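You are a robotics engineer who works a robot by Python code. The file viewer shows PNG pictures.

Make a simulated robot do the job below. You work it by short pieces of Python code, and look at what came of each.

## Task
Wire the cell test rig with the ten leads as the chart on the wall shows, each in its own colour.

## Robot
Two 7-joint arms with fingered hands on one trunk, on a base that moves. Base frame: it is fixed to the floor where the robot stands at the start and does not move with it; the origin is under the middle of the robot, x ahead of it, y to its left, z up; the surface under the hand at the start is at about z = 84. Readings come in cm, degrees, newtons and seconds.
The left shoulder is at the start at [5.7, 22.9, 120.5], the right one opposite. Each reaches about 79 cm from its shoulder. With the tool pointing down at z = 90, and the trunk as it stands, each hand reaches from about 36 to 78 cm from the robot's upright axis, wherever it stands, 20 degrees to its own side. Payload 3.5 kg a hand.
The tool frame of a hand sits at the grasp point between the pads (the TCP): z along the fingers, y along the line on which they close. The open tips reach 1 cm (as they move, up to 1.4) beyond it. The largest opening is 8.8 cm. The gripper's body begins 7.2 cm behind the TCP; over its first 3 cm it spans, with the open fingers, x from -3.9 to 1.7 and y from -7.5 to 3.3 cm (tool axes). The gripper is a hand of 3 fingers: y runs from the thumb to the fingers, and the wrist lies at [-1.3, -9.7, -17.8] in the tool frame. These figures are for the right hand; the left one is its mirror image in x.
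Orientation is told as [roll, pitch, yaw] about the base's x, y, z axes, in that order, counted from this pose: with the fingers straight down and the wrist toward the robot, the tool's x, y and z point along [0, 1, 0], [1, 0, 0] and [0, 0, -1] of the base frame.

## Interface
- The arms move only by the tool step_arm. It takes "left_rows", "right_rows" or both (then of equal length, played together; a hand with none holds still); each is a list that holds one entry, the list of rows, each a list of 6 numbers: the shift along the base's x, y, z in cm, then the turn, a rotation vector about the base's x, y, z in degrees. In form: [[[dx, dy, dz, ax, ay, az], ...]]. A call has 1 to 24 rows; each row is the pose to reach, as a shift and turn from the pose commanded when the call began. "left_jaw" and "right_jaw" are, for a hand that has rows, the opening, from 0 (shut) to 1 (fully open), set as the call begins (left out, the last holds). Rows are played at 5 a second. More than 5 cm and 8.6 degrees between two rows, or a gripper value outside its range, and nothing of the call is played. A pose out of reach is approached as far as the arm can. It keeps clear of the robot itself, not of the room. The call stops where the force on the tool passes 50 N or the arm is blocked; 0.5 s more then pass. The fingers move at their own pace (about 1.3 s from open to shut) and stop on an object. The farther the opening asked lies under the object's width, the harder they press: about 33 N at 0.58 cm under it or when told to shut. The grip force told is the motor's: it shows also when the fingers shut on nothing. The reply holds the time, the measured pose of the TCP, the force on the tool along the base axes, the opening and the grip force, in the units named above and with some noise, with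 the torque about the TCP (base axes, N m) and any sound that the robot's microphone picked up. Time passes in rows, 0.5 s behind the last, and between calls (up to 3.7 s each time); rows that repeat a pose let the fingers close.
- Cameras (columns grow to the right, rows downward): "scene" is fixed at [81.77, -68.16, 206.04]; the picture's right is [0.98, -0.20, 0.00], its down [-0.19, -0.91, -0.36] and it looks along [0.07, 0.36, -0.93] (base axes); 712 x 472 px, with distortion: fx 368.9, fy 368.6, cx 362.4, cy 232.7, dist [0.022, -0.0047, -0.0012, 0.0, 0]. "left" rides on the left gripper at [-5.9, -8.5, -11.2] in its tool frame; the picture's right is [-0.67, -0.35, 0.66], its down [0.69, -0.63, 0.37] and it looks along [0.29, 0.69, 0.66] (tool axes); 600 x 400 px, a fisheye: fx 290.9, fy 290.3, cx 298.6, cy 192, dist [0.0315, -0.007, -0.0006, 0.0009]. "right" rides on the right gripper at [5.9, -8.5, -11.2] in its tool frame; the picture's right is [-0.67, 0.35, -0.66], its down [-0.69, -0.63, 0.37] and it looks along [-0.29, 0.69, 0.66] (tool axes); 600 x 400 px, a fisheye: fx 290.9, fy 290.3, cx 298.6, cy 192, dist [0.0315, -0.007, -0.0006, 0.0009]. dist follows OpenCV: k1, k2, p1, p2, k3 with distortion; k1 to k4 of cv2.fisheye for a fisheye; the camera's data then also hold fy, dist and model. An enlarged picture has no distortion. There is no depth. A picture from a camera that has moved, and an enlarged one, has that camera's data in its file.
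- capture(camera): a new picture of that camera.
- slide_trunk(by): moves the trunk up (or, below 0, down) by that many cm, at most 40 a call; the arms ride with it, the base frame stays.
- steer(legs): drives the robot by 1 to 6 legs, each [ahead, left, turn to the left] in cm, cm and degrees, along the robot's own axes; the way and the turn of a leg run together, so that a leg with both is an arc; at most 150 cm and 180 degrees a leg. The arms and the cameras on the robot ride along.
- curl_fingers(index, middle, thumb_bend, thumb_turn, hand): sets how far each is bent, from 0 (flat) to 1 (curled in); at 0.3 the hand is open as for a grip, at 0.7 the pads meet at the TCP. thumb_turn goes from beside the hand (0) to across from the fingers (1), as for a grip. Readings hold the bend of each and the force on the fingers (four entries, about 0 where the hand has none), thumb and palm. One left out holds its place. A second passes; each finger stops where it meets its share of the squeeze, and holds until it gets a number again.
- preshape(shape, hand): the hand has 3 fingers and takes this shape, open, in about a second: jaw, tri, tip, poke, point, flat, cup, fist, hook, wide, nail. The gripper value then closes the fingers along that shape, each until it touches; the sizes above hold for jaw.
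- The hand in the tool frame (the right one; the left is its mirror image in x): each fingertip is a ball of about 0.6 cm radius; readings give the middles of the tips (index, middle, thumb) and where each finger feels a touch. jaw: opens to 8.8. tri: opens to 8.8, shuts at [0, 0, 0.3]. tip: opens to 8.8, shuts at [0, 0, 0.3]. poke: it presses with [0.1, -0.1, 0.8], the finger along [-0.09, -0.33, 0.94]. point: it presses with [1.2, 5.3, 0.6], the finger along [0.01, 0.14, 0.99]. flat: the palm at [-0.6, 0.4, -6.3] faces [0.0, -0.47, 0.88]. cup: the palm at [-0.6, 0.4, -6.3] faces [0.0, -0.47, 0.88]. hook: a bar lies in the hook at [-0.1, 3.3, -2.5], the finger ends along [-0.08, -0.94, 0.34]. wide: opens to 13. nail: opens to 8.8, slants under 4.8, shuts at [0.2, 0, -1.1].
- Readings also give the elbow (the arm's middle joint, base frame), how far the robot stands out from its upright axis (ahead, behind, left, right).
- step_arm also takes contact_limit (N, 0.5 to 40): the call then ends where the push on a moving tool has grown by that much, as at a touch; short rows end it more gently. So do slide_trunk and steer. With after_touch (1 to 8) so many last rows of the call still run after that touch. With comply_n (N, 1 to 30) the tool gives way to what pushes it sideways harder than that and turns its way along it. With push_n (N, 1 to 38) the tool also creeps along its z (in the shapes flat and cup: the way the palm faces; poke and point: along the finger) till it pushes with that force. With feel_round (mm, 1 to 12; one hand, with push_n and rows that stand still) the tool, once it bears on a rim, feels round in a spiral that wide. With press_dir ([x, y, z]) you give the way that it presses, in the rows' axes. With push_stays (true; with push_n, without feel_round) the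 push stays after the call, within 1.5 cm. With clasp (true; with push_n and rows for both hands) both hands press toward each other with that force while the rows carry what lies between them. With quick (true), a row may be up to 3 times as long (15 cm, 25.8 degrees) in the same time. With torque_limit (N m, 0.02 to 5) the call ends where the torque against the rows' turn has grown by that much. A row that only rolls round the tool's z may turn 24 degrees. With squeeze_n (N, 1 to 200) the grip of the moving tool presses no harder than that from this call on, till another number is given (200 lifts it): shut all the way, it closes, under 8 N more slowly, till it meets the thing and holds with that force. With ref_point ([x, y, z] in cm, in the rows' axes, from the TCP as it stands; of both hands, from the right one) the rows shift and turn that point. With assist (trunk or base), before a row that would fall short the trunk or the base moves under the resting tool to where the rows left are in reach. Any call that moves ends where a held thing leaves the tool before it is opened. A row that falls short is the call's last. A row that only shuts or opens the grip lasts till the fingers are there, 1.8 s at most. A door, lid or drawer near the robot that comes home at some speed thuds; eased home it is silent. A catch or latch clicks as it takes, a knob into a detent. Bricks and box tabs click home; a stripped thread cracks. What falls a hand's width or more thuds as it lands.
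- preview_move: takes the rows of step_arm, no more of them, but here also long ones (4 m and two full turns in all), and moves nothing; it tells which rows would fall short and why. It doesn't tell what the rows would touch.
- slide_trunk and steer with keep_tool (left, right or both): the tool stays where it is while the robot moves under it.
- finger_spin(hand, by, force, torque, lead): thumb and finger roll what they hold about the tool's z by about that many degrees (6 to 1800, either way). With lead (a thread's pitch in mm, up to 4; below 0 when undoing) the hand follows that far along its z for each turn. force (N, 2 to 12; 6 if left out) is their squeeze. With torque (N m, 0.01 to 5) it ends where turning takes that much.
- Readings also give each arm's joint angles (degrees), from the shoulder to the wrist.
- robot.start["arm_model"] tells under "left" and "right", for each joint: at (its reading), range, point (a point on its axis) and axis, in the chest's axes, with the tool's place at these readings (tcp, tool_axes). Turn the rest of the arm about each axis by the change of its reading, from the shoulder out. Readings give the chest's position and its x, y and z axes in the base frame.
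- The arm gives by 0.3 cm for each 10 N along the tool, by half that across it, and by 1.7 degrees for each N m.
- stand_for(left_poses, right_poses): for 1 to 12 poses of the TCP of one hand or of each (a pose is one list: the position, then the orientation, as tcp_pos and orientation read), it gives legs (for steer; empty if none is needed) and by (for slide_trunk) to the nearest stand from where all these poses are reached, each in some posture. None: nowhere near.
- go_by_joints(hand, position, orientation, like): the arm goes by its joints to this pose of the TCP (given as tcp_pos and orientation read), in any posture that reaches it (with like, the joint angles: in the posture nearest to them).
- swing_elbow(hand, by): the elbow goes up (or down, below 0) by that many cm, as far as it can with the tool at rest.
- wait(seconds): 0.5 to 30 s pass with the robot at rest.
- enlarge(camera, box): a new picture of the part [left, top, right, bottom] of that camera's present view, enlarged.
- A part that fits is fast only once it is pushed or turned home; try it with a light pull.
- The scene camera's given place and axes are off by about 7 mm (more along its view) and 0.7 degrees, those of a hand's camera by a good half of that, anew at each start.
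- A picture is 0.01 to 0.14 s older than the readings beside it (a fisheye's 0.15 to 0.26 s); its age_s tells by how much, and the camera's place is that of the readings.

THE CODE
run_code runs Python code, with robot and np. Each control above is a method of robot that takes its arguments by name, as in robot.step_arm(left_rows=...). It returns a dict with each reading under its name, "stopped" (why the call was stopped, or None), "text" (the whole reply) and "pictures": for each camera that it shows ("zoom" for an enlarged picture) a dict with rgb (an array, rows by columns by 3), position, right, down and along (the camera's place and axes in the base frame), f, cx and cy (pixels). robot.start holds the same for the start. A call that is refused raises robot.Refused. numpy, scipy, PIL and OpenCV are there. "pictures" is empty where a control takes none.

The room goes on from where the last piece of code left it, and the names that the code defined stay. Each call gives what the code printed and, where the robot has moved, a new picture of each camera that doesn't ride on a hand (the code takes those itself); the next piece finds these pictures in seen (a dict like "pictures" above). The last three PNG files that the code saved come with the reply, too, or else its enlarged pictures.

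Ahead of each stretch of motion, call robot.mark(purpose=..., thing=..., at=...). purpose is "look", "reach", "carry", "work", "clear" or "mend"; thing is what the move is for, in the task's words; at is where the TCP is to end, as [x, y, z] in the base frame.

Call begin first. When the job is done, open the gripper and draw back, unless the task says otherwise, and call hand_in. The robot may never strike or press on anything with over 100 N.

Request:
begin()

```text
The code runs in /workdir/runs/start0.
clock: 0.0
left_tcp_pos: [53.14, 6.6, 123.83]
left_orientation: [0.0, 0.1, 0.0]
left_wrist_force: [0.0, -0.3, -0.2]
left_moment: [0.0, -0.01, -0.01]
left_gripper_width: 8.78
left_gripper_force: 0.1
left_shape: jaw
left_bend: [0.3, 0.3, 0.3, 0.97]
left_finger forces: [0.0, 0.0, 0.0, 0.0, 0.0, 0.0]
left_fingertips: [[-0.5, 4.91, 0.16], [0.92, 5.05, 0.27], [-0.02, -5.02, 0.06]]
left_joint angles: [151.1, 47.3, -121.7, 90.5, 132.3, -67.6, 79.9]
left_elbow: [23.07, 28.66, 144.86]
right_tcp_pos: [48.11, -28.81, 118.51]
right_orientation: [0.1, 0.2, 0.0]
right_wrist_force: [-1.0, -0.5, -0.2]
right_moment: [0.0, 0.03, 0.02]
right_gripper_width: 8.75
right_gripper_force: 0.0
right_shape: jaw
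right_bend: [0.3, 0.3, 0.3, 0.97]
right_finger forces: [0.0, 0.1, 0.0, 0.0, 0.0, 0.1]
right_fingertips: [[0.49, 4.88, 0.23], [-0.93, 4.97, 0.22], [0.02, -4.99, 0.18]]
right_joint angles: [87.1, 88.1, -48.6, 113.9, -126.1, 101.1, -162.3]
right_elbow: [19.51, -49.65, 126.67]
trunk travel left (down, up): [-25.0, 20.5]
robot x, y, heading: [0.26, -0.08, -0.0]
stands out: [59.4, 23.0, 35.6, 56.4]
chest position: [0.87, -0.17, 117.4]
chest axes: [[0.9934, 0.0001, -0.1144], [0.0, 1.0, 0.001], [0.1144, -0.001, 0.9934]]
at 0 s; pictures: scene
```

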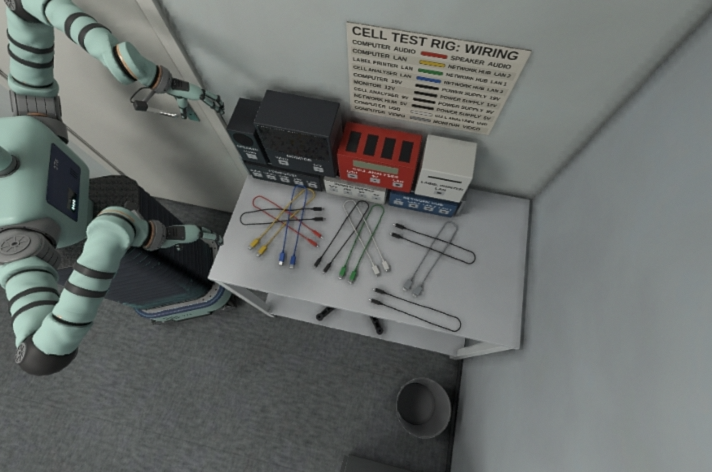

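```python
import numpy as np, cv2
from PIL import Image
print(robot.start.keys())
print({k:v for k,v in robot.start.items() if k not in ('pictures','text')})
r=robot.enlarge(camera='scene',box=[335,10,545,150])
print(r.keys())
p=r['pictures']['zoom']
print({k:(v if k!='rgb' else v.shape) for k,v in p.items()})
Image.fromarray(p['rgb']).save('chart.png')
r=robot.enlarge(camera='scene',box=[220,80,490,260])
Image.fromarray(r['pictures']['zoom']['rgb']).save('dev.png')
r=robot.enlarge(camera='scene',box=[220,170,490,350])
Image.fromarray(r['pictures']['zoom']['rgb']).save('leads.png')
```

```text
dict_keys(['stopped', 'text', 'clock', 'left_tcp_pos', 'left_orientation', 'left_wrist_force', 'left_moment', 'left_gripper_width', 'left_gripper_force', 'left_shape', 'left_bend', 'left_finger forces', 'left_fingertips', 'left_joint angles', 'left_elbow', 'right_tcp_pos', 'right_orientation', 'right_wrist_force', 'right_moment', 'right_gripper_width', 'right_gripper_force', 'right_shape', 'right_bend', 'right_finger forces', 'right_fingertips', 'right_joint angles', 'right_elbow', 'trunk travel left (down, up)', 'robot x, y, heading', 'stands out', 'chest position', 'chest axes', 'pictures', 'arm_model'])
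{'stopped': None, 'clock': 0.0, 'left_tcp_pos': [53.14, 6.6, 123.83], 'left_orientation': [0.0, 0.1, 0.0], 'left_wrist_force': [0.0, -0.3, -0.2], 'left_moment': [0.0, -0.01, -0.01], 'left_gripper_width': 8.78, 'left_gripper_force': 0.1, 'left_shape': 'jaw', 'left_bend': [0.3, 0.3, 0.3, 0.97], 'left_finger forces': [0.0, 0.0, 0.0, 0.0, 0.0, 0.0], 'left_fingertips': [[-0.5, 4.91, 0.16], [0.92, 5.05, 0.27], [-0.02, -5.02, 0.06]], 'left_joint angles': [151.1, 47.3, -121.7, 90.5, 132.3, -67.6, 79.9], 'left_elbow': [23.07, 28.66, 144.86], 'right_tcp_pos': [48.11, -28.81, 118.51], 'right_orientation': [0.1, 0.2, 0.0], 'right_wrist_force': [-1.0, -0.5, -0.2], 'right_moment': [0.0, 0.03, 0.02], 'right_gripper_width': 8.75, 'right_gripper_force': 0.0, 'right_shape': 'jaw', 'right_bend': [0.3, 0.3, 0.3, 0.97], 'right_finger forces': [0.0, 0.1, 0.0, 0.0, 0.0, 0.1], 'right_fingertips': [[0.49, 4.88, 0.23], [-0.93, 4.97, 0.22], [0.02, -4.99, 0.18]], 'right_joint angles': [87.1, 88.1, -48.6, 113.9, -126.1, 101.1, -162.3], 'right_elbow': [19.51, -49.65, 126.67], 'trunk travel left (down, up)': [-25.0, 20.5], 'robot x, y, heading': [0.26, -0.08, -0.0], 'stands out': [59.4, 23.0, 35.6, 56.4], 'chest position': [0.87, -0.17, 117.4], 'chest axes': [[0.9934, 0.0001, -0.1144], [0.0, 1.0, 0.001], [0.1144, -0.001, 0.9934]], 'arm_model': {'left': {'at': [151.14, 47.27, -121.7, 90.47, 132.26, -67.57, 79.91], 'range': [[-66.0, 170.0], [-23.0, 147.0], [-147.0, 147.0], [2.0, 144.0], [-164.0, 164.0], [-164.0, 164.0], [-172.0, 172.0]], 'point': [[3.66, 17.42, 0.08], [4.62, 23.06, 3.64], [8.37, 25.37, 11.53], [19.04, 28.62, 29.64], [26.32, 22.57, 31.18], [39.21, 8.16, 29.08], [43.01, 8.16, 25.11]], 'axis': [[0.0007, -0.9556, -0.2946], [-0.8771, -0.1421, 0.4588], [-0.4152, -0.2557, -0.873], [0.6195, 0.6233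, -0.4772], [-0.6628, 0.7411, 0.1076], [-0.9618, -0.1523, -0.2273], [-0.691, 0.0008, 0.7229]], 'slides': [False, False, False, False, False, False, False], 'tcp': [50.9, 6.87, 12.56], 'tool_axes': [[-0.0003, 1.0, -0.0014], [0.9932, 0.0005, 0.1168], [0.1168, -0.0013, -0.9932]]}, 'right': {'at': [87.07, 88.12, -48.57, 113.89, -126.07, 101.12, -162.32], 'range': [[-66.0, 170.0], [-23.0, 147.0], [-147.0, 147.0], [2.0, 144.0], [-164.0, 164.0], [-164.0, 164.0], [-172.0, 172.0]], 'point': [[3.66, -17.18, 0.11], [5.64, -23.36, 1.93], [8.58, -31.56, 4.32], [17.58, -49.48, 11.43], [24.29, -44.52, 16.16], [34.88, -29.93, 23.43], [38.68, -29.93, 19.44]], 'axis': [[-0.0009, -0.955, 0.2965], [-0.0484, -0.2961, -0.9539], [0.3255, -0.9076, 0.2652], [-0.5885, 0.025, 0.8081], [0.5449, 0.7507, 0.3735], [0.1545, 0.8248, -0.544], [0.69, -0.0002, -0.7238]], 'slides': [False, False, False, False, False, False, False], 'tcp': [46.56, -28.66, 6.88], 'tool_axes': [[-0.0004, 1.0, -0.0006], [0.9933, 0.0004, 0.1155], [0.1155, -0.0005, -0.9933]]}}}
dict_keys(['stopped', 'text', '3.41 times; it has an f, cx and cy of its own', 'pictures'])
{'position': array([ 81.77, -68.16, 206.04]), 'right': array([ 0.9796, -0.2007,  0.    ]), 'down': array([-0.1869, -0.9124, -0.3642]), 'along': array([ 0.0731,  0.3567, -0.9313]), 'f': 1258.0, 'cx': 93.2, 'cy': 753.7, 'age_s': 0.05, 'rgb': (475, 712, 3)}
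at 0 s; pictures: chart.png, dev.png, leads.png
```

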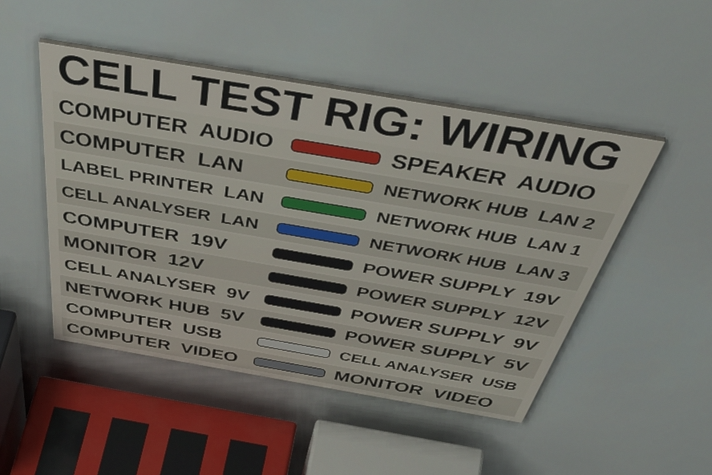

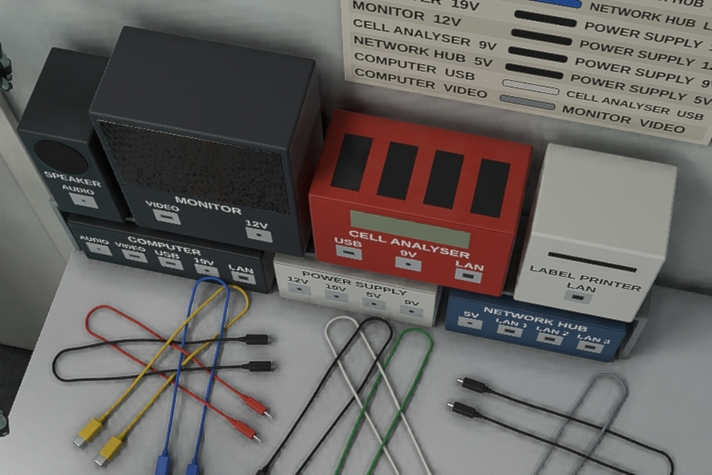

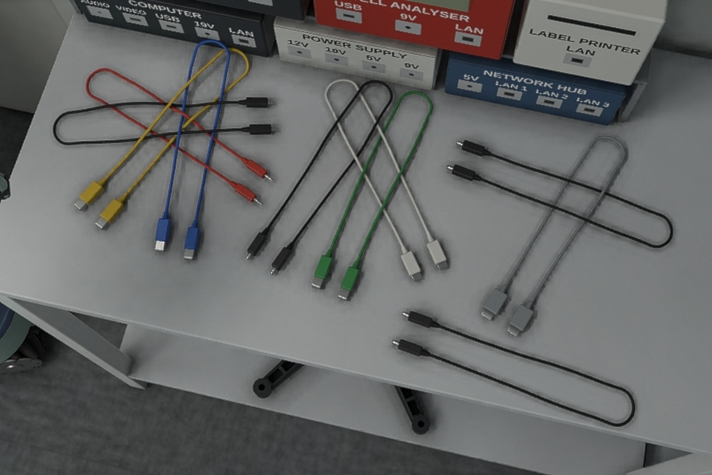

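```python
Z={}
def zoom(cam,box,name=None):
    r=robot.enlarge(camera=cam,box=[int(b) for b in box])
    p=r['pictures']['zoom']
    if name:
        Image.fromarray(p['rgb']).save(name+'.png'); Z[name]=p
    return p
zoom('scene',[228,135,338,208],'d1')
zoom('scene',[315,145,425,218],'d2')
zoom('scene',[380,160,490,233],'d3')
print(robot.start['pictures'].keys())
print({k:(v if k!='rgb' else v.shape) for k,v in robot.start['pictures']['scene'].items()})
```

```text
dict_keys(['scene', 'right', 'left'])
{'position': array([ 81.77, -68.16, 206.04]), 'right': array([ 0.9796, -0.2007,  0.    ]), 'down': array([-0.1869, -0.9124, -0.3642]), 'along': array([ 0.0731,  0.3567, -0.9313]), 'f': 368.9, 'cx': 362.4, 'cy': 232.7, 'fy': 368.6, 'dist': array([ 0.022 , -0.0047, -0.0012,  0.    ,  0.    ]), 'model': 'radial', 'age_s': 0.05, 'rgb': (472, 712, 3)}
at 0 s; pictures: d1.png, d2.png, d3.png
```

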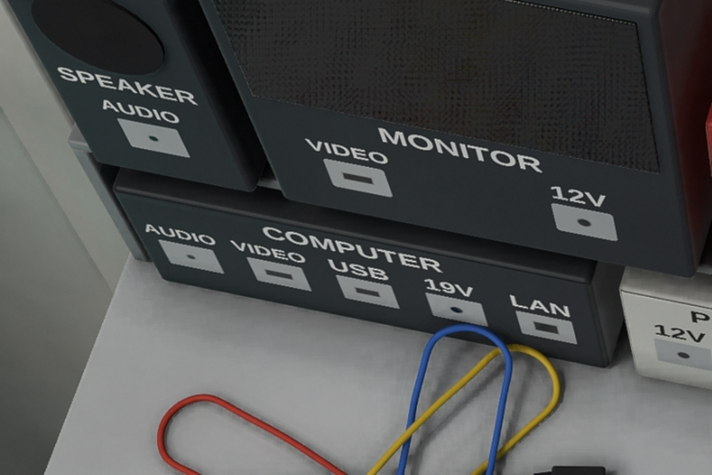

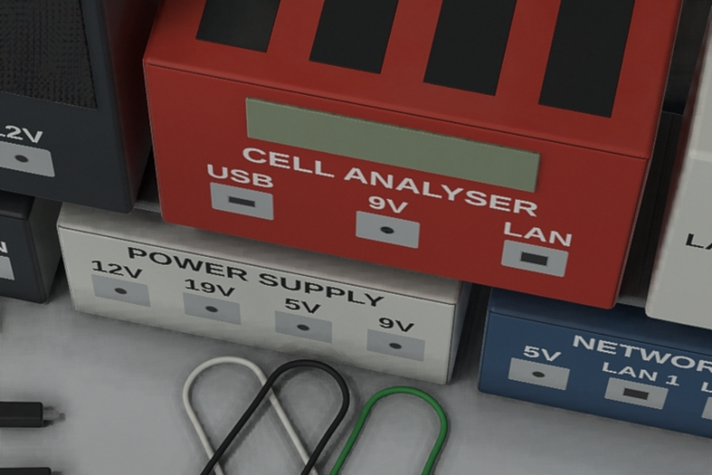

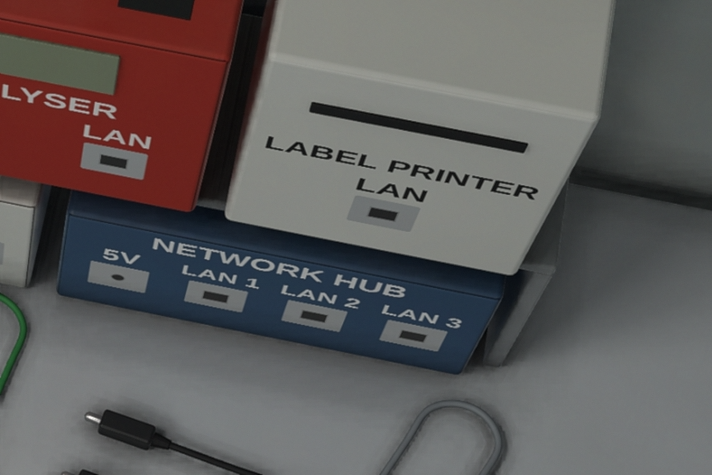

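```python
zoom('scene',[230,180,350,280],'l1')
zoom('scene',[300,195,420,295],'l2')
zoom('scene',[360,210,490,340],'l3')
```

```text
at 0 s; pictures: l1.png, l2.png, l3.png
```

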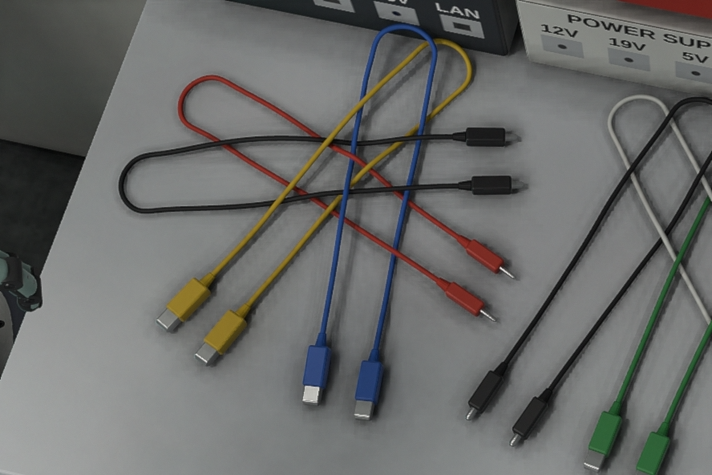

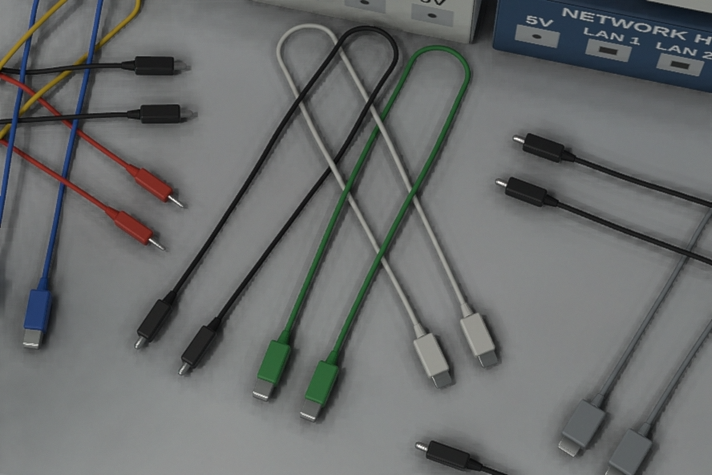

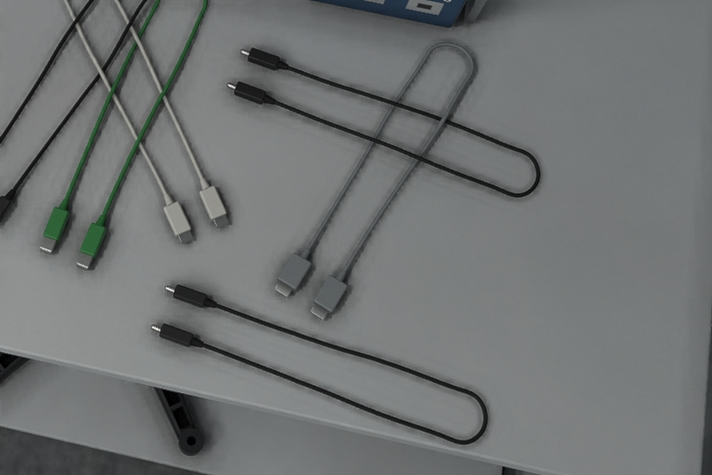

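```python
for c in ['left','right']:
    r=robot.capture(camera=c)
    p=r['pictures'][c]
    print({k:(v if k!='rgb' else v.shape) for k,v in p.items()})
    Image.fromarray(p['rgb']).save(c+'.png'); Z[c+'0']=p
```

```text
{'position': array([ 44.49,   0.72, 135.2 ]), 'right': array([-0.3491, -0.669 , -0.6562]), 'down': array([-0.6295,  0.6862, -0.3646]), 'along': array([ 0.6942,  0.2857, -0.6606]), 'f': 290.9, 'cx': 298.6, 'cy': 192.0, 'fy': 290.3, 'dist': array([ 0.0315, -0.007 , -0.0006,  0.0009]), 'model': 'fisheye', 'age_s': 0.179, 'rgb': (400, 600, 3)}
{'position': array([ 39.53, -23.  , 129.78]), 'right': array([ 0.3498, -0.6708,  0.654 ]), 'down': array([-0.6303, -0.685 , -0.3654]), 'along': array([ 0.6931, -0.2844, -0.6625]), 'f': 290.9, 'cx': 298.6, 'cy': 192.0, 'fy': 290.3, 'dist': array([ 0.0315, -0.007 , -0.0006,  0.0009]), 'model': 'fisheye', 'age_s': 0.23, 'rgb': (400, 600, 3)}
at 0 s; pictures: left.png, right.png
```

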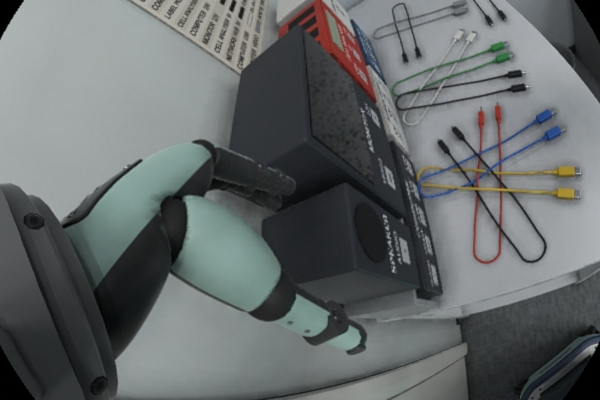

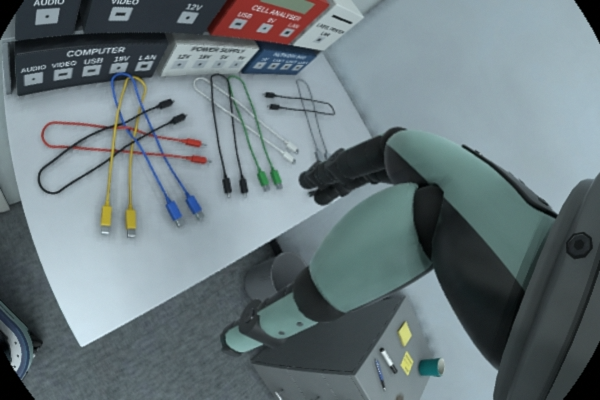

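```python
from scipy.spatial.transform import Rotation as Rot
np.set_printoptions(precision=2,suppress=True,linewidth=160)
def camR(p):
    M=np.array([p['right'],p['down'],p['along']],float)
    U,_,Vt=np.linalg.svd(M); return U@Vt
def Kof(p): return np.array([[p['f'],0,p['cx']],[0,p.get('fy',p['f']),p['cy']],[0,0,1.]])
def raycam(p,uv):
    uv=np.array(uv,float).reshape(-1,1,2)
    m=p.get('model')
    if m=='fisheye':
        x=(uv[:,0,0]-p['cx'])/p['f']; y=(uv[:,0,1]-p['cy'])/p['fy']
        td=np.hypot(x,y); th=td.copy(); k=p['dist']
        for _ in range(20):
            f=th*(1+k[0]*th**2+k[1]*th**4+k[2]*th**6+k[3]*th**8)-td
            df=1+3*k[0]*th**2+5*k[1]*th**4+7*k[2]*th**6+9*k[3]*th**8
            th=th-f/df
        s=np.sin(th)/np.maximum(td,1e-9)
        return np.c_[x*s,y*s,np.cos(th)]
    elif m=='radial':
        n=cv2.undistortPoints(uv,Kof(p),np.array(p['dist']))[:,0]
    else:
        n=np.c_[(uv[:,0,0]-p['cx'])/p['f'],(uv[:,0,1]-p['cy'])/p['f']]
    d=np.c_[n,np.ones(len(n))]; return d/np.linalg.norm(d,axis=1)[:,None]
def ray(p,uv): return raycam(p,uv)@camR(p)
def onplane(p,uv,pt,n):
    d=ray(p,uv); o=np.array(p['position'],float); n=np.array(n,float)
    t=((np.array(pt,float)-o)@n)/(d@n); return o+d*t[:,None]
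def onz(p,uv,z): return onplane(p,uv,[0,0,z],[0,0,1])
def projcam(p,c):
    m=p.get('model')
    if m=='fisheye':
        r=np.hypot(c[:,0],c[:,1]); th=np.arctan2(r,c[:,2]); k=p['dist']
        td=th*(1+k[0]*th**2+k[1]*th**4+k[2]*th**6+k[3]*th**8)
        return np.c_[p['cx']+p['f']*td*c[:,0]/np.maximum(r,1e-9),p['cy']+p['fy']*td*c[:,1]/np.maximum(r,1e-9)]
    if m=='radial':
        return cv2.projectPoints(c.reshape(-1,1,3),np.zeros(3),np.zeros(3),Kof(p),np.array(p['dist']))[0][:,0]
    return np.c_[p['cx']+p['f']*c[:,0]/c[:,2],p['cy']+p['f']*c[:,1]/c[:,2]]
def proj(p,X):
    X=np.array(X,float).reshape(-1,3)
    return projcam(p,(X-p['position'])@camR(p).T)
def tri(obs):
    A=np.zeros((3,3));b=np.zeros(3);L=[]
    for p,uv in obs:
        d=ray(p,uv)[0];o=np.array(p['position']);M=np.eye(3)-np.outer(d,d);A+=M;b+=M@o;L.append((M,o))
    X=np.linalg.solve(A,b); return X,[round(float(np.linalg.norm(M@(X-o))),2) for M,o in L]
S=robot.start['pictures']['scene']
print('desk corners',onz(S,[(209,277),(521,348),(530,199),(247,178)],84))
L0,R0=Z['left0'],Z['right0']
print('corner',tri([(S,(209,277)),(R0,(81,347))]))
print('yellow',tri([(Z['l1'],(188,298)),(R0,(106,215)),(L0,(566,193))]))
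print('blue',tri([(Z['l1'],(316,365)),(R0,(174,210)),(L0,(553,133))]))
print('spk audio',tri([(Z['d1'],(153,139)),(R0,(47,16)),(L0,(404,247))]))
print('pc audio',tri([(Z['d1'],(191,257)),(R0,(34,79))]))
print('pc lan',tri([(Z['d1'],(546,327)),(R0,(144,65))]))
print('mon 12',tri([(Z['d1'],(584,222)),(R0,(189,18))]))
print('bin',onz(S,[(423,407)],30), 'cab',onz(S,[(345,456),(440,471)],60))
zoom('right',[0,0,300,200],'r1');zoom('right',[200,0,400,133],'r2');zoom('right',[0,100,300,300],'r3')
```

```text
desk corners [[ 37.31 -26.8   84.  ]
 [132.46 -69.72  84.  ]
 [154.19 -20.77  84.  ]
 [ 53.28   8.92  84.  ]]
corner (array([ 35.86, -25.83,  80.68]), [0.29, 0.29])
yellow (array([ 53.29, -17.51,  84.83]), [0.54, 0.8, 0.6])
blue (array([ 61.97, -24.77,  84.93]), [0.4, 0.64, 0.61])
spk audio (array([ 59.24,   6.61, 101.22]), [0.6, 0.77, 0.29])
pc audio (array([57.96,  7.76, 88.01]), [0.6, 0.6])
pc lan (array([77.04, -0.7 , 88.02]), [0.59, 0.59])
mon 12 (array([ 80.32,  -2.56, 100.8 ]), [0.42, 0.42])
bin [[104.96 -85.09  30.  ]] cab [[  70.92  -91.47   60.  ]
 [ 101.52 -102.14   60.  ]]
at 0 s; pictures: r1.png, r2.png, r3.png
```

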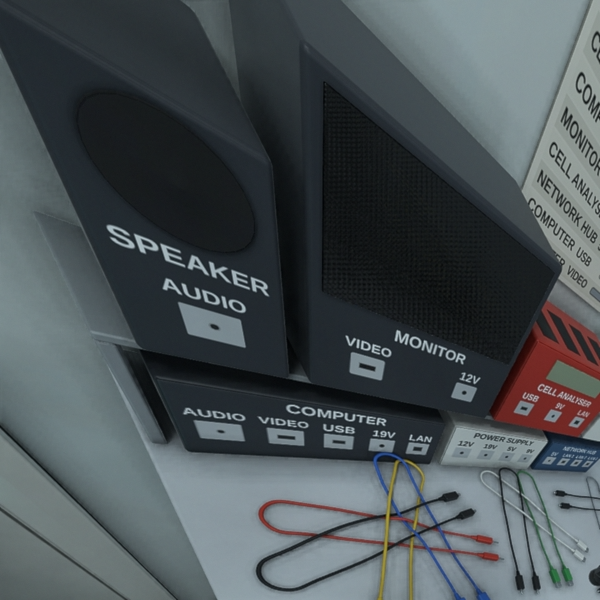

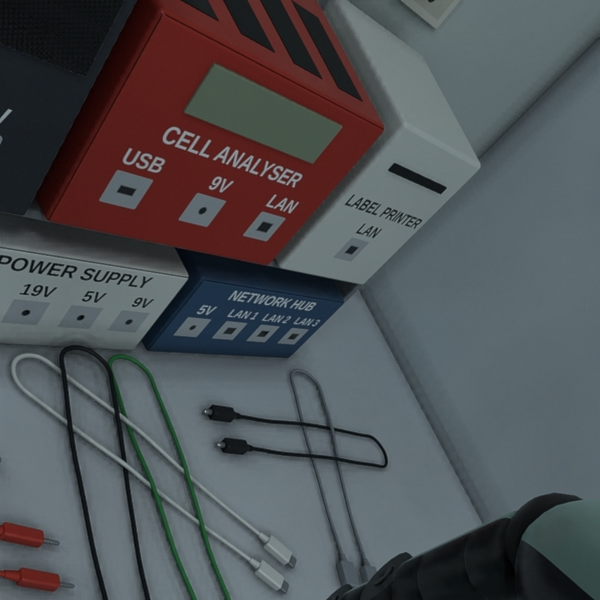

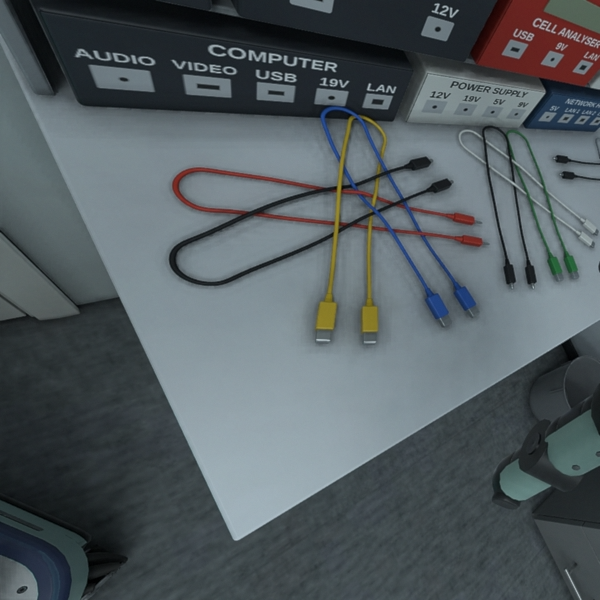

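```python
import time
zoom('scene',[60,170,360,400],'f1')
zoom('scene',[280,290,560,472],'f2')
zoom('right',[200,220,470,400],'f3')
```

```text
at 0 s; pictures: f1.png, f2.png, f3.png
```

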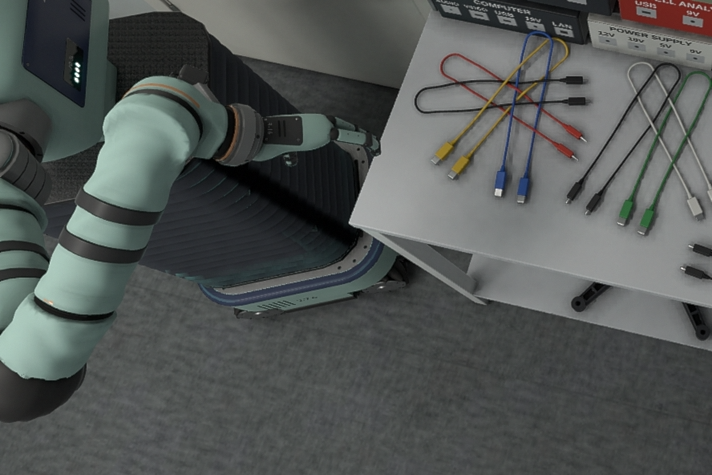

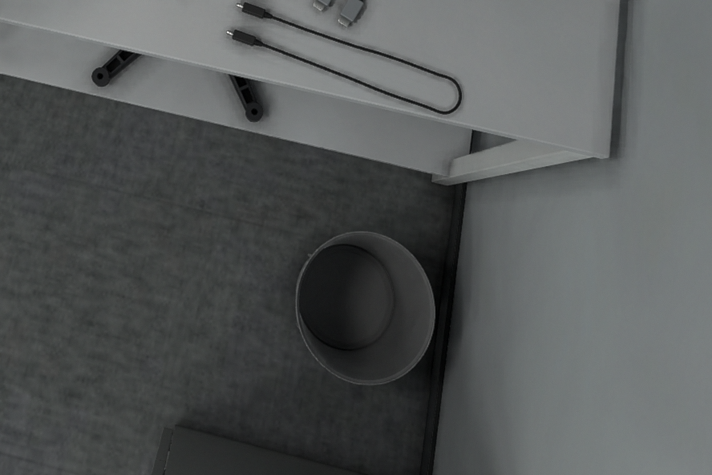

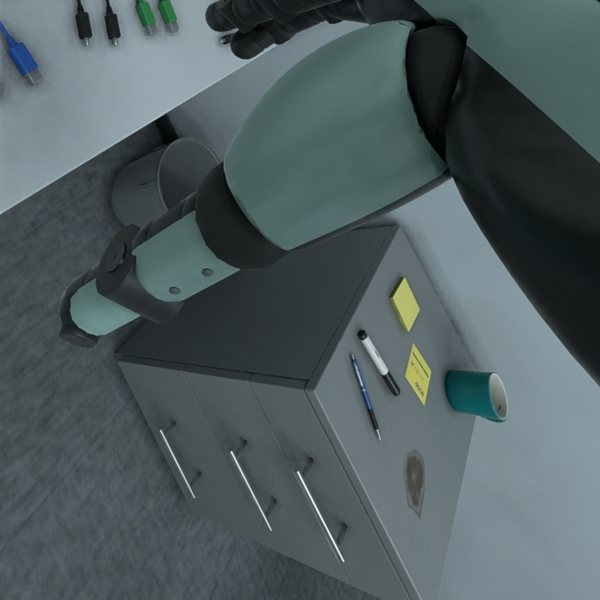

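```python
a=np.radians(-24.3); U=np.array([np.cos(a),np.sin(a),0]); V=np.array([-np.sin(a),np.cos(a),0]); W=np.array([0,0,1.])
D=np.array([U,V,W])
def dk(X): return np.array(X)@D.T
def bs(X): return np.array(X)@D
print('desk',dk(onz(S,[(209,277),(521,348),(530,199),(247,178)],84)))
print('cab corner floor (right cam)',dk(onz(Z['f3'],[(115,355),(178,495)],0)))
for z in (60,70,80,90,100): print(z,dk(onz(Z['f3'],[(308,390),(398,226),(412,599)],z))[:,:2].ravel(), dk(onz(Z['f2'],[(165,428),(360,474)],z))[:,:2].ravel())
print('cab floor scene',dk(onz(Z['f2'],[(165,428),(360,474)],0)))
print('bin bottom',dk(onz(Z['f2'],[(298,297),(395,297),(345,243),(345,350)],0)))
print('bin top',dk(onz(Z['f2'],[(296,305),(436,310),(365,231),(365,385)],30)))
print('under desk',dk(onz(Z['f2'],[(0,75),(435,175),(100,76),(254,113)],0)))
print('under desk 12',dk(onz(Z['f2'],[(0,75),(435,175),(100,76),(254,113)],12)))
print('base',onz(Z['f1'],[(235,312),(410,280),(352,298)],3),onz(Z['f1'],[(205,290),(230,303),(380,250)],22))
print('wall',dk(onz(Z['f2'],[(455,185),(422,470)],0)))
socks_px={'spk_audio':('d1',(153,139)),'mon_video':('d1',(358,178)),'mon_12':('d1',(584,222)),'pc_audio':('d1',(191,257)),'pc_video':('d1',(279,274)),'pc_usb':('d1',(367,292)),'pc_19':('d1',(456,309)),'pc_lan':('d1',(546,327)),
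'ca_usb':('d2',(241,201)),'ca_9':('d2',(387,230)),'ca_lan':('d2',(534,259)),'ps_12':('d2',(120,291)),'ps_19':('d2',(211,309)),'ps_5':('d2',(303,327)),'ps_9':('d2',(395,346)),
'hub_5':('d3',(118,278)),'hub_1':('d3',(215,297)),'hub_2':('d3',(314,317)),'hub_3':('d3',(413,336)),'lp_lan':('d3',(382,213))}
for k,(im,uv) in socks_px.items(): print(k,dk(onplane(Z[im],[uv],V*30.9,V)))
```

```text
desk [[ 45.03  -9.07  84.  ]
 [149.41  -9.04  84.  ]
 [149.08  44.52  84.  ]
 [ 44.89  30.06  84.  ]]
cab corner floor (right cam) [[ 102.04  -64.06    0.  ]
 [ 100.04 -102.13    0.  ]]
60 [ 103.93  -68.11  156.94  -69.46  102.81 -108.32] [102.13 -54.08 128.63 -53.54]
70 [ 95.55 -59.02 140.97 -60.18  94.6  -93.47] [102.16 -52.33 126.84 -51.82]
80 [ 87.18 -49.94 125.   -50.9   86.38 -78.62] [102.19 -50.57 125.06 -50.11]
90 [ 78.81 -40.85 109.03 -41.61  78.17 -63.77] [102.22 -48.82 123.27 -48.39]
100 [ 70.43 -31.76  93.06 -32.33  69.95 -48.92] [102.25 -47.07 121.49 -46.67]
cab floor scene [[101.95 -64.6    0.  ]
 [139.33 -63.84   0.  ]]
bin bottom [[122.37 -36.78   0.  ]
 [141.19 -32.53   0.  ]
 [129.8  -24.9    0.  ]
 [133.08 -44.     0.  ]]
bin top [[119.39 -36.85  30.  ]
 [142.63 -32.39  30.  ]
 [128.9  -22.74  30.  ]
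 [132.73 -46.1   30.  ]]
under desk [[ 51.53  -8.14   0.  ]
 [145.82  -7.86   0.  ]
 [ 72.63  -3.59   0.  ]
 [106.59  -3.87   0.  ]]
under desk 12 [[ 54.51  -9.32  12.  ]
 [143.3   -9.06  12.  ]
 [ 74.37  -5.04  12.  ]
 [106.36  -5.31  12.  ]]
base [[-23.25 -17.91   3.  ]
 [ 22.25 -18.72   3.  ]
 [  6.92 -20.4    3.  ]] [[-20.47 -15.89  22.  ]
 [-14.59 -20.23  22.  ]
 [ 21.23 -14.55  22.  ]]
wall [[150.13  -8.9    0.  ]
 [150.56 -60.64   0.  ]]
spk_audio [[50.97 30.9  99.45]]
mon_video [[62.12 30.9  99.61]]
mon_12 [[74.19 30.9  99.69]]
pc_audio [[49.57 30.9  86.9 ]]
pc_video [[54.83 30.9  87.  ]]
pc_usb [[60.03 30.9  86.97]]
pc_19 [[65.28 30.9  87.09]]
pc_lan [[70.54 30.9  87.12]]
ca_usb [[85.74 30.9  99.73]]
ca_9 [[93.33 30.9  99.72]]
ca_lan [[100.89  30.9   99.73]]
ps_12 [[78.44 30.9  87.02]]
ps_19 [[83.69 30.9  87.07]]
ps_5 [[88.96 30.9  87.14]]
ps_9 [[94.19 30.9  87.09]]
hub_5 [[102.29  30.9   87.11]]
hub_1 [[107.69  30.9   87.18]]
hub_2 [[113.18  30.9   87.18]]
hub_3 [[118.61  30.9   87.3 ]]
lp_lan [[114.44  30.9   99.95]]
at 0 s; pictures: none, as the robot has not moved
```

```python
zoom('right',[85,180,215,250],'p1')
zoom('right',[85,90,215,180],'p2')
zoom('right',[10,45,160,100],'p3')
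```

```text
at 0 s; pictures: p1.png, p2.png, p3.png
```

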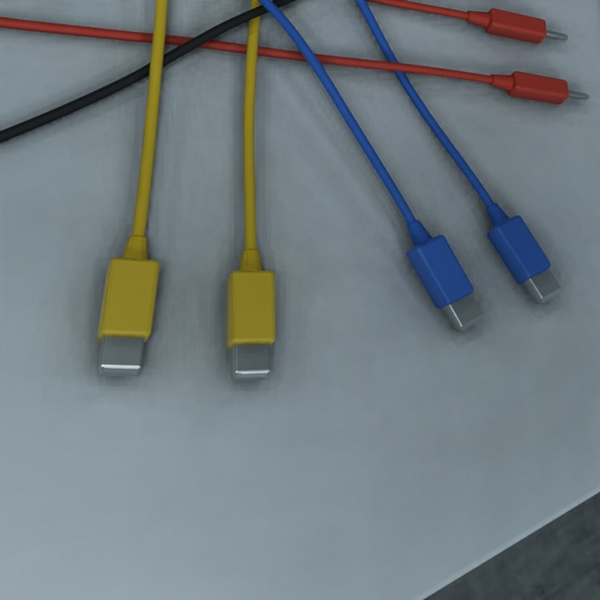

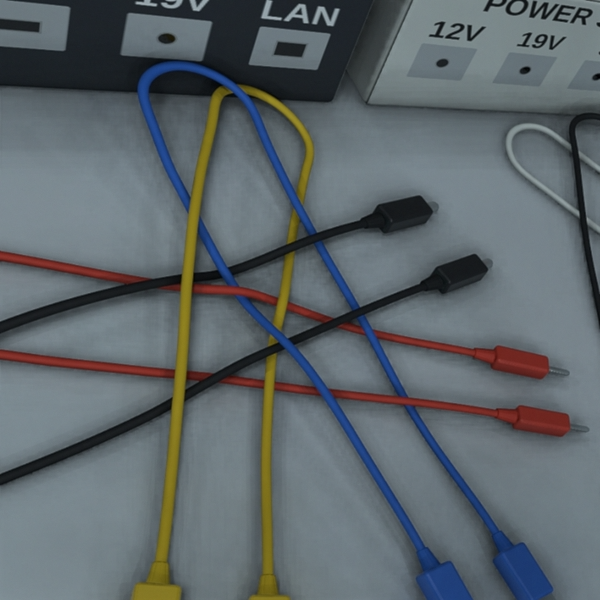

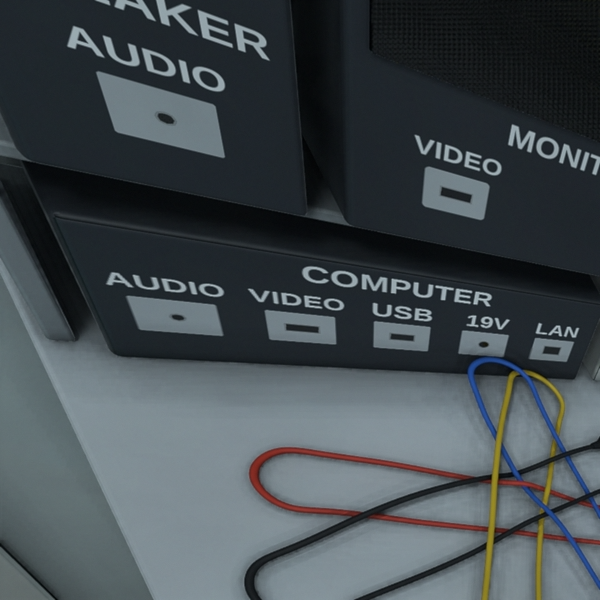

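```python
zoom('right',[185,65,305,200],'p4')
zoom('right',[255,65,355,165],'p5')
zoom('left',[365,0,545,130],'p6')
```

```text
at 0 s; pictures: p4.png, p5.png, p6.png
```

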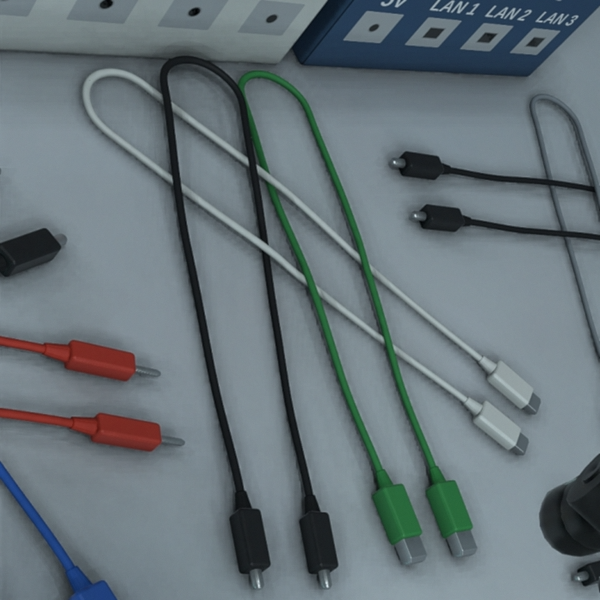

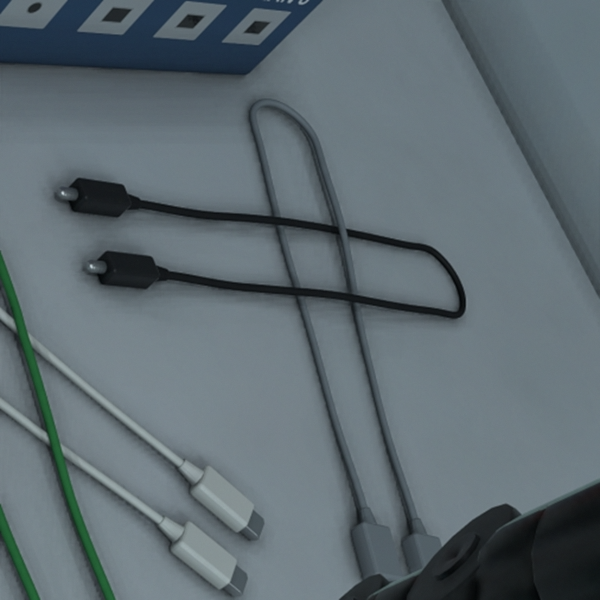

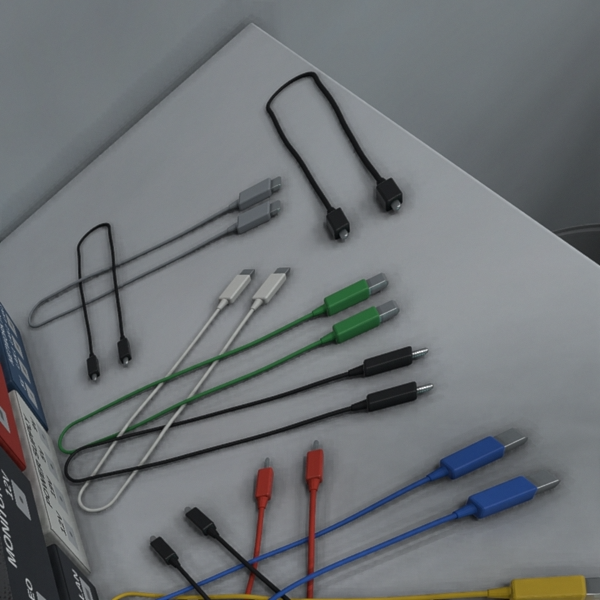

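```python
from PIL import ImageDraw
def ortho(ps,u0,u1,v0,v1,z,sc=12,grid=5):
    us=np.arange(u0,u1,1/sc); vs=np.arange(v1,v0,-1/sc)
    uu,vv=np.meshgrid(us,vs); X=bs(np.c_[uu.ravel(),vv.ravel(),np.full(uu.size,z)])
    out=np.zeros(uu.shape+(3,),np.uint8); best=np.zeros(uu.shape)
    for p in ps:
        uv=proj(p,X).astype(np.float32); h,w=p['rgb'].shape[:2]
        fr=((X-p['position'])@p['along'])>0
        m=(np.minimum(np.minimum(uv[:,0],w-1-uv[:,0]),np.minimum(uv[:,1],h-1-uv[:,1]))*fr).reshape(uu.shape)
        im=cv2.remap(p['rgb'],uv[:,0].reshape(uu.shape),uv[:,1].reshape(uu.shape),cv2.INTER_CUBIC)
        k=m>best; out[k]=im[k]; best[k]=m[k]
    im=Image.fromarray(np.clip(out*1.35,0,255).astype(np.uint8)); d=ImageDraw.Draw(im)
    if grid:
        for u in np.arange(np.ceil(u0/grid)*grid,u1,grid):
            d.text(((u-u0)*sc+2,0),'%g'%u,fill=(255,255,0))
            for v in np.arange(np.ceil(v0/grid)*grid,v1,grid):
                x,y=(u-u0)*sc,(v1-v)*sc; d.line([x-3,y,x+3,y],fill=(255,0,255)); d.line([x,y-3,x,y+3],fill=(255,0,255))
        for v in np.arange(np.ceil(v0/grid)*grid,v1,grid): d.text((0,(v1-v)*sc-10),'%g'%v,fill=(255,255,0))
    return im
def scene_tiles():
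    return [zoom('scene',[x,y,x+118,y+79]) for x in (205,300,395) for y in (160,220,280)]
T0=scene_tiles()
ortho(T0,44,136,-11,34,84.6,sc=15).save('top.png')
ortho(T0,46,80,3,33,84.6,sc=30).save('top1.png')
ortho(T0,76,130,-9,33,84.6,sc=22).save('top2.png')
```

```text
at 0 s; pictures: top.png, top1.png, top2.png
```

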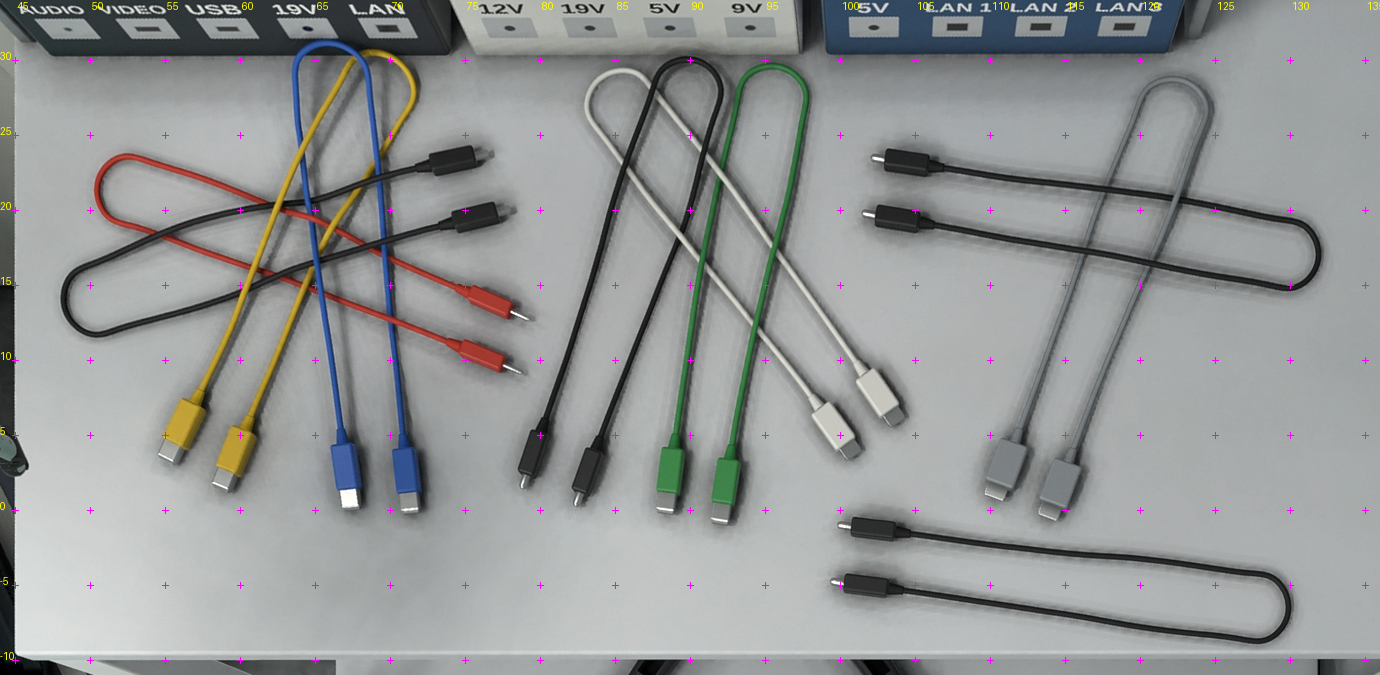

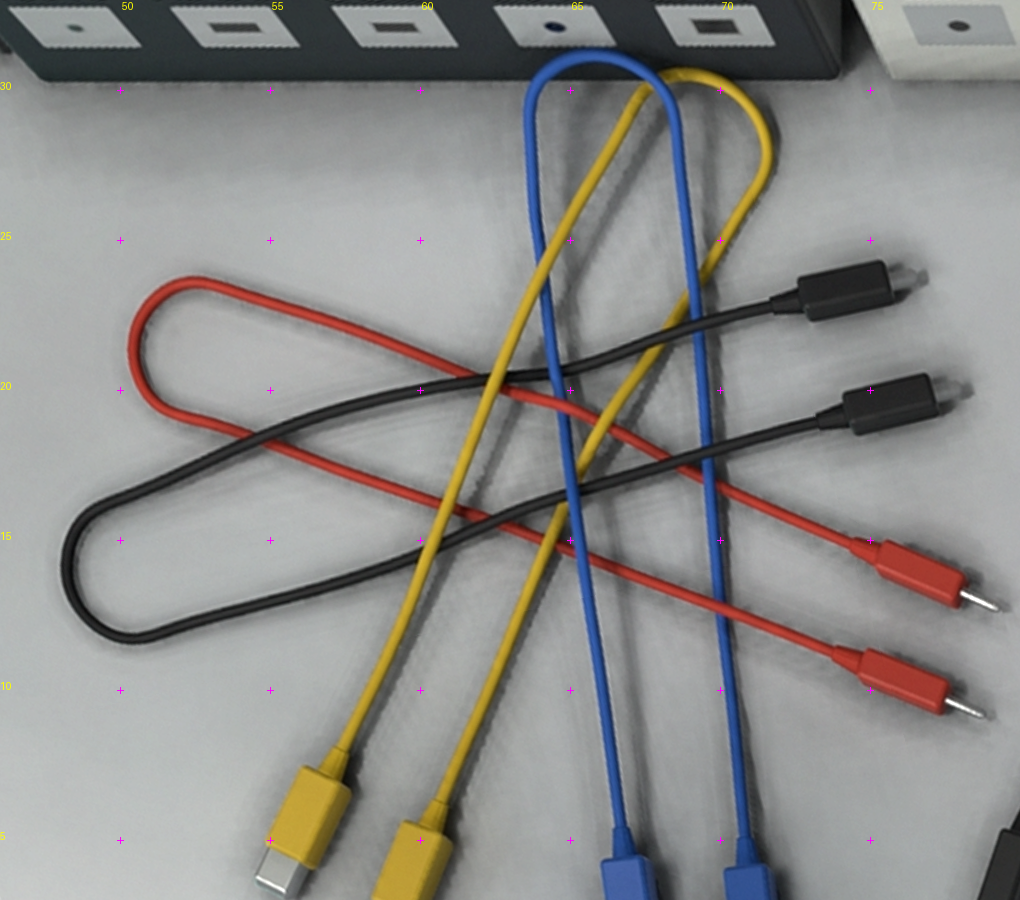

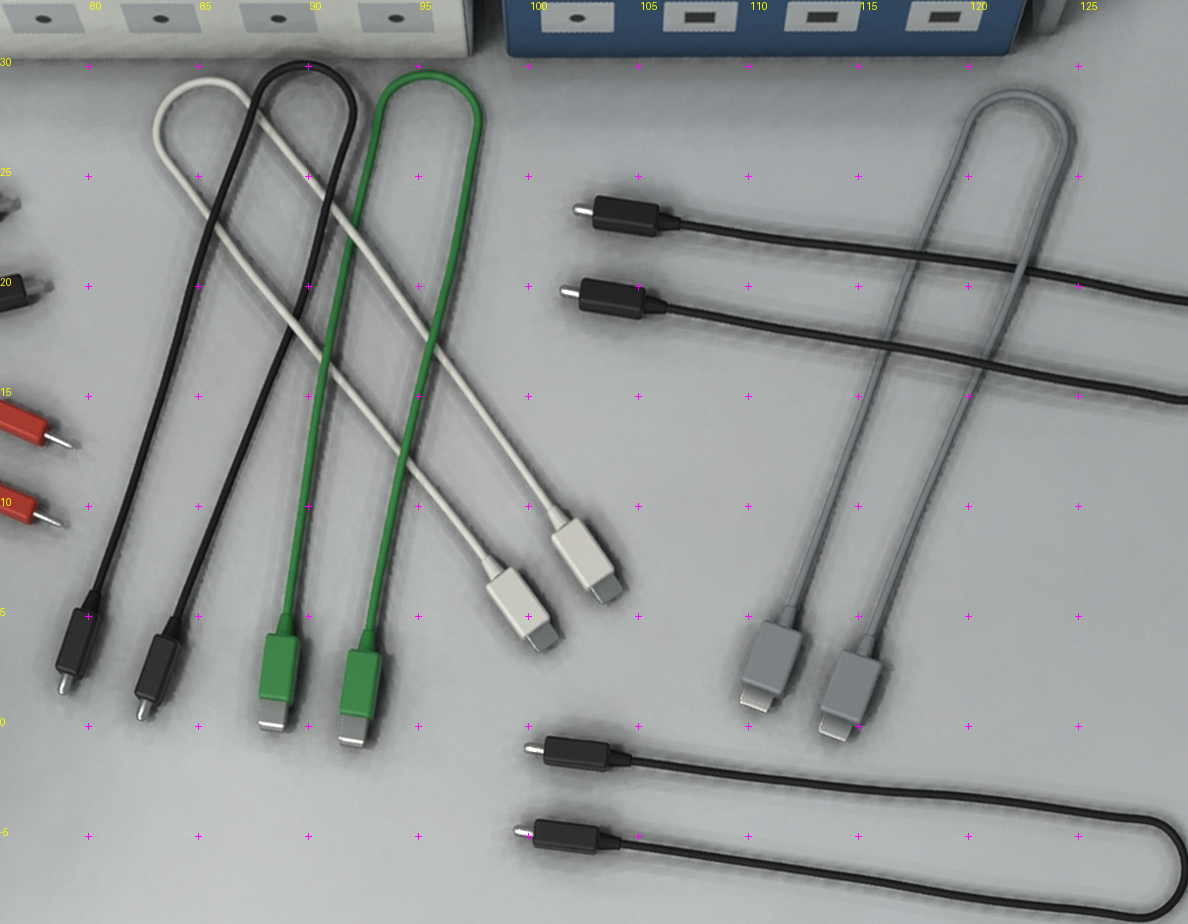

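```python
AM=robot.start['arm_model']
def rotm(ax,deg):
    t=np.radians(deg); x,y,z=ax; K=np.array([[0,-z,y],[z,0,-x],[-y,x,0]]); return np.eye(3)+np.sin(t)*K+(1-np.cos(t))*K@K
class Arm:
    def __init__(s,h):
        m=AM[h]; s.h=h; s.q0=np.array(m['at']); s.rng=np.array(m['range']); s.P=np.array(m['point']); A=np.array(m['axis']); s.A=A/np.linalg.norm(A,axis=1)[:,None]
        s.t=np.array(m['tcp']); R=np.array(m['tool_axes']).T; u,_,vt=np.linalg.svd(R); s.R=u@vt
    def fk(s,q):
        R=np.eye(3); t=np.zeros(3); Ps=[];As=[]
        for i in range(7):
            p=R@s.P[i]+t; a=R@s.A[i]; Ps.append(p); As.append(a)
            Ri=rotm(a,q[i]-s.q0[i]); R=Ri@R; t=Ri@(t-p)+p
        return R@s.t+t,R@s.R,np.array(Ps),np.array(As)
    def ik(s,p,R,q,it=60,marg=3):
        q=np.array(q,float); lo,hi=s.rng[:,0]+marg,s.rng[:,1]-marg
        for k in range(it):
            t,Rc,Ps,As=s.fk(q)
            e=np.r_[p-t,20*Rot.from_matrix(R@Rc.T).as_rotvec()]
            if np.linalg.norm(e)<0.02: return q,True
            J=np.r_[np.cross(As,t-Ps).T,20*As.T]
            w=np.ones(7)
            for _ in range(3):
                Jw=J*w; dq=np.degrees(w*(Jw.T@np.linalg.solve(Jw@Jw.T+1.0*np.eye(6),e)))
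                bad=((q<=lo+1e-6)&(dq<0))|((q>=hi-1e-6)&(dq>0))
                if not bad.any(): break
                w[bad]=0
            dq*=min(1,25/max(1e-9,np.abs(dq).max())); q=np.clip(q+dq,lo,hi)
        return q,False
ARM={h:Arm(h) for h in ('left','right')}
for h in ARM:
    A=ARM[h]; t,R,Ps,As=A.fk(A.q0)
    print(h,'joints in tool frame\n',(Ps-t)@R,'\naxes\n',As@R)
    print('angles between axes',[round(np.degrees(np.arccos(As[i]@As[i+1])),1) for i in range(6)])
    print('axis dist',[round(abs((Ps[i+1]-Ps[i])@np.cross(As[i],As[i+1]))/np.linalg.norm(np.cross(As[i],As[i+1])),2) for i in range(6)])
zoom('scene',[110,50,240,137],'h1'); zoom('scene',[130,205,240,278],'h2'); zoom('left',[170,110,400,370],'h3')
import os; print(os.cpu_count())
```

```text
left joints in tool frame
 [[ 10.58 -48.37   6.86]
 [ 16.22 -47.     3.43]
 [ 18.52 -42.35  -3.97]
 [ 21.74 -29.64 -20.71]
 [ 15.68 -22.23 -21.38]
 [  1.27  -9.68 -17.77]
 [  1.28  -6.37 -13.39]] 
axes
 [[-0.96 -0.03  0.29]
 [-0.14 -0.82 -0.56]
 [-0.25 -0.51  0.82]
 [ 0.62  0.56  0.55]
 [ 0.74 -0.65 -0.19]
 [-0.15 -0.98  0.11]
 [ 0.   -0.6  -0.8 ]]
angles between axes [np.float64(90.0), np.float64(90.0), np.float64(90.0), np.float64(90.0), np.float64(60.0), np.float64(60.0)]
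axis dist [np.float64(1.99), np.float64(0.0), np.float64(2.89), np.float64(2.9), np.float64(0.01), np.float64(0.0)]
right joints in tool frame
 [[ 11.5  -43.39   1.76]
 [  5.32 -41.22   0.19]
 [ -2.88 -38.02  -1.84]
 [-20.81 -28.27  -7.86]
 [-15.86 -21.06 -11.78]
 [ -1.28  -9.69 -17.79]
 [ -1.27  -6.38 -13.39]] 
axes
 [[-0.96  0.03 -0.29]
 [-0.3  -0.16  0.94]
 [-0.91  0.35 -0.23]
 [ 0.02 -0.49 -0.87]
 [ 0.75  0.58 -0.31]
 [ 0.83  0.09  0.56]
 [-0.    0.6   0.8 ]]
angles between axes [np.float64(90.0), np.float64(90.0), np.float64(90.0), np.float64(90.0), np.float64(60.0), np.float64(60.0)]
axis dist [np.float64(1.99), np.float64(0.0), np.float64(2.89), np.float64(2.89), np.float64(0.0), np.float64(0.0)]
2
at 0 s; pictures: h1.png, h2.png, h3.png
```

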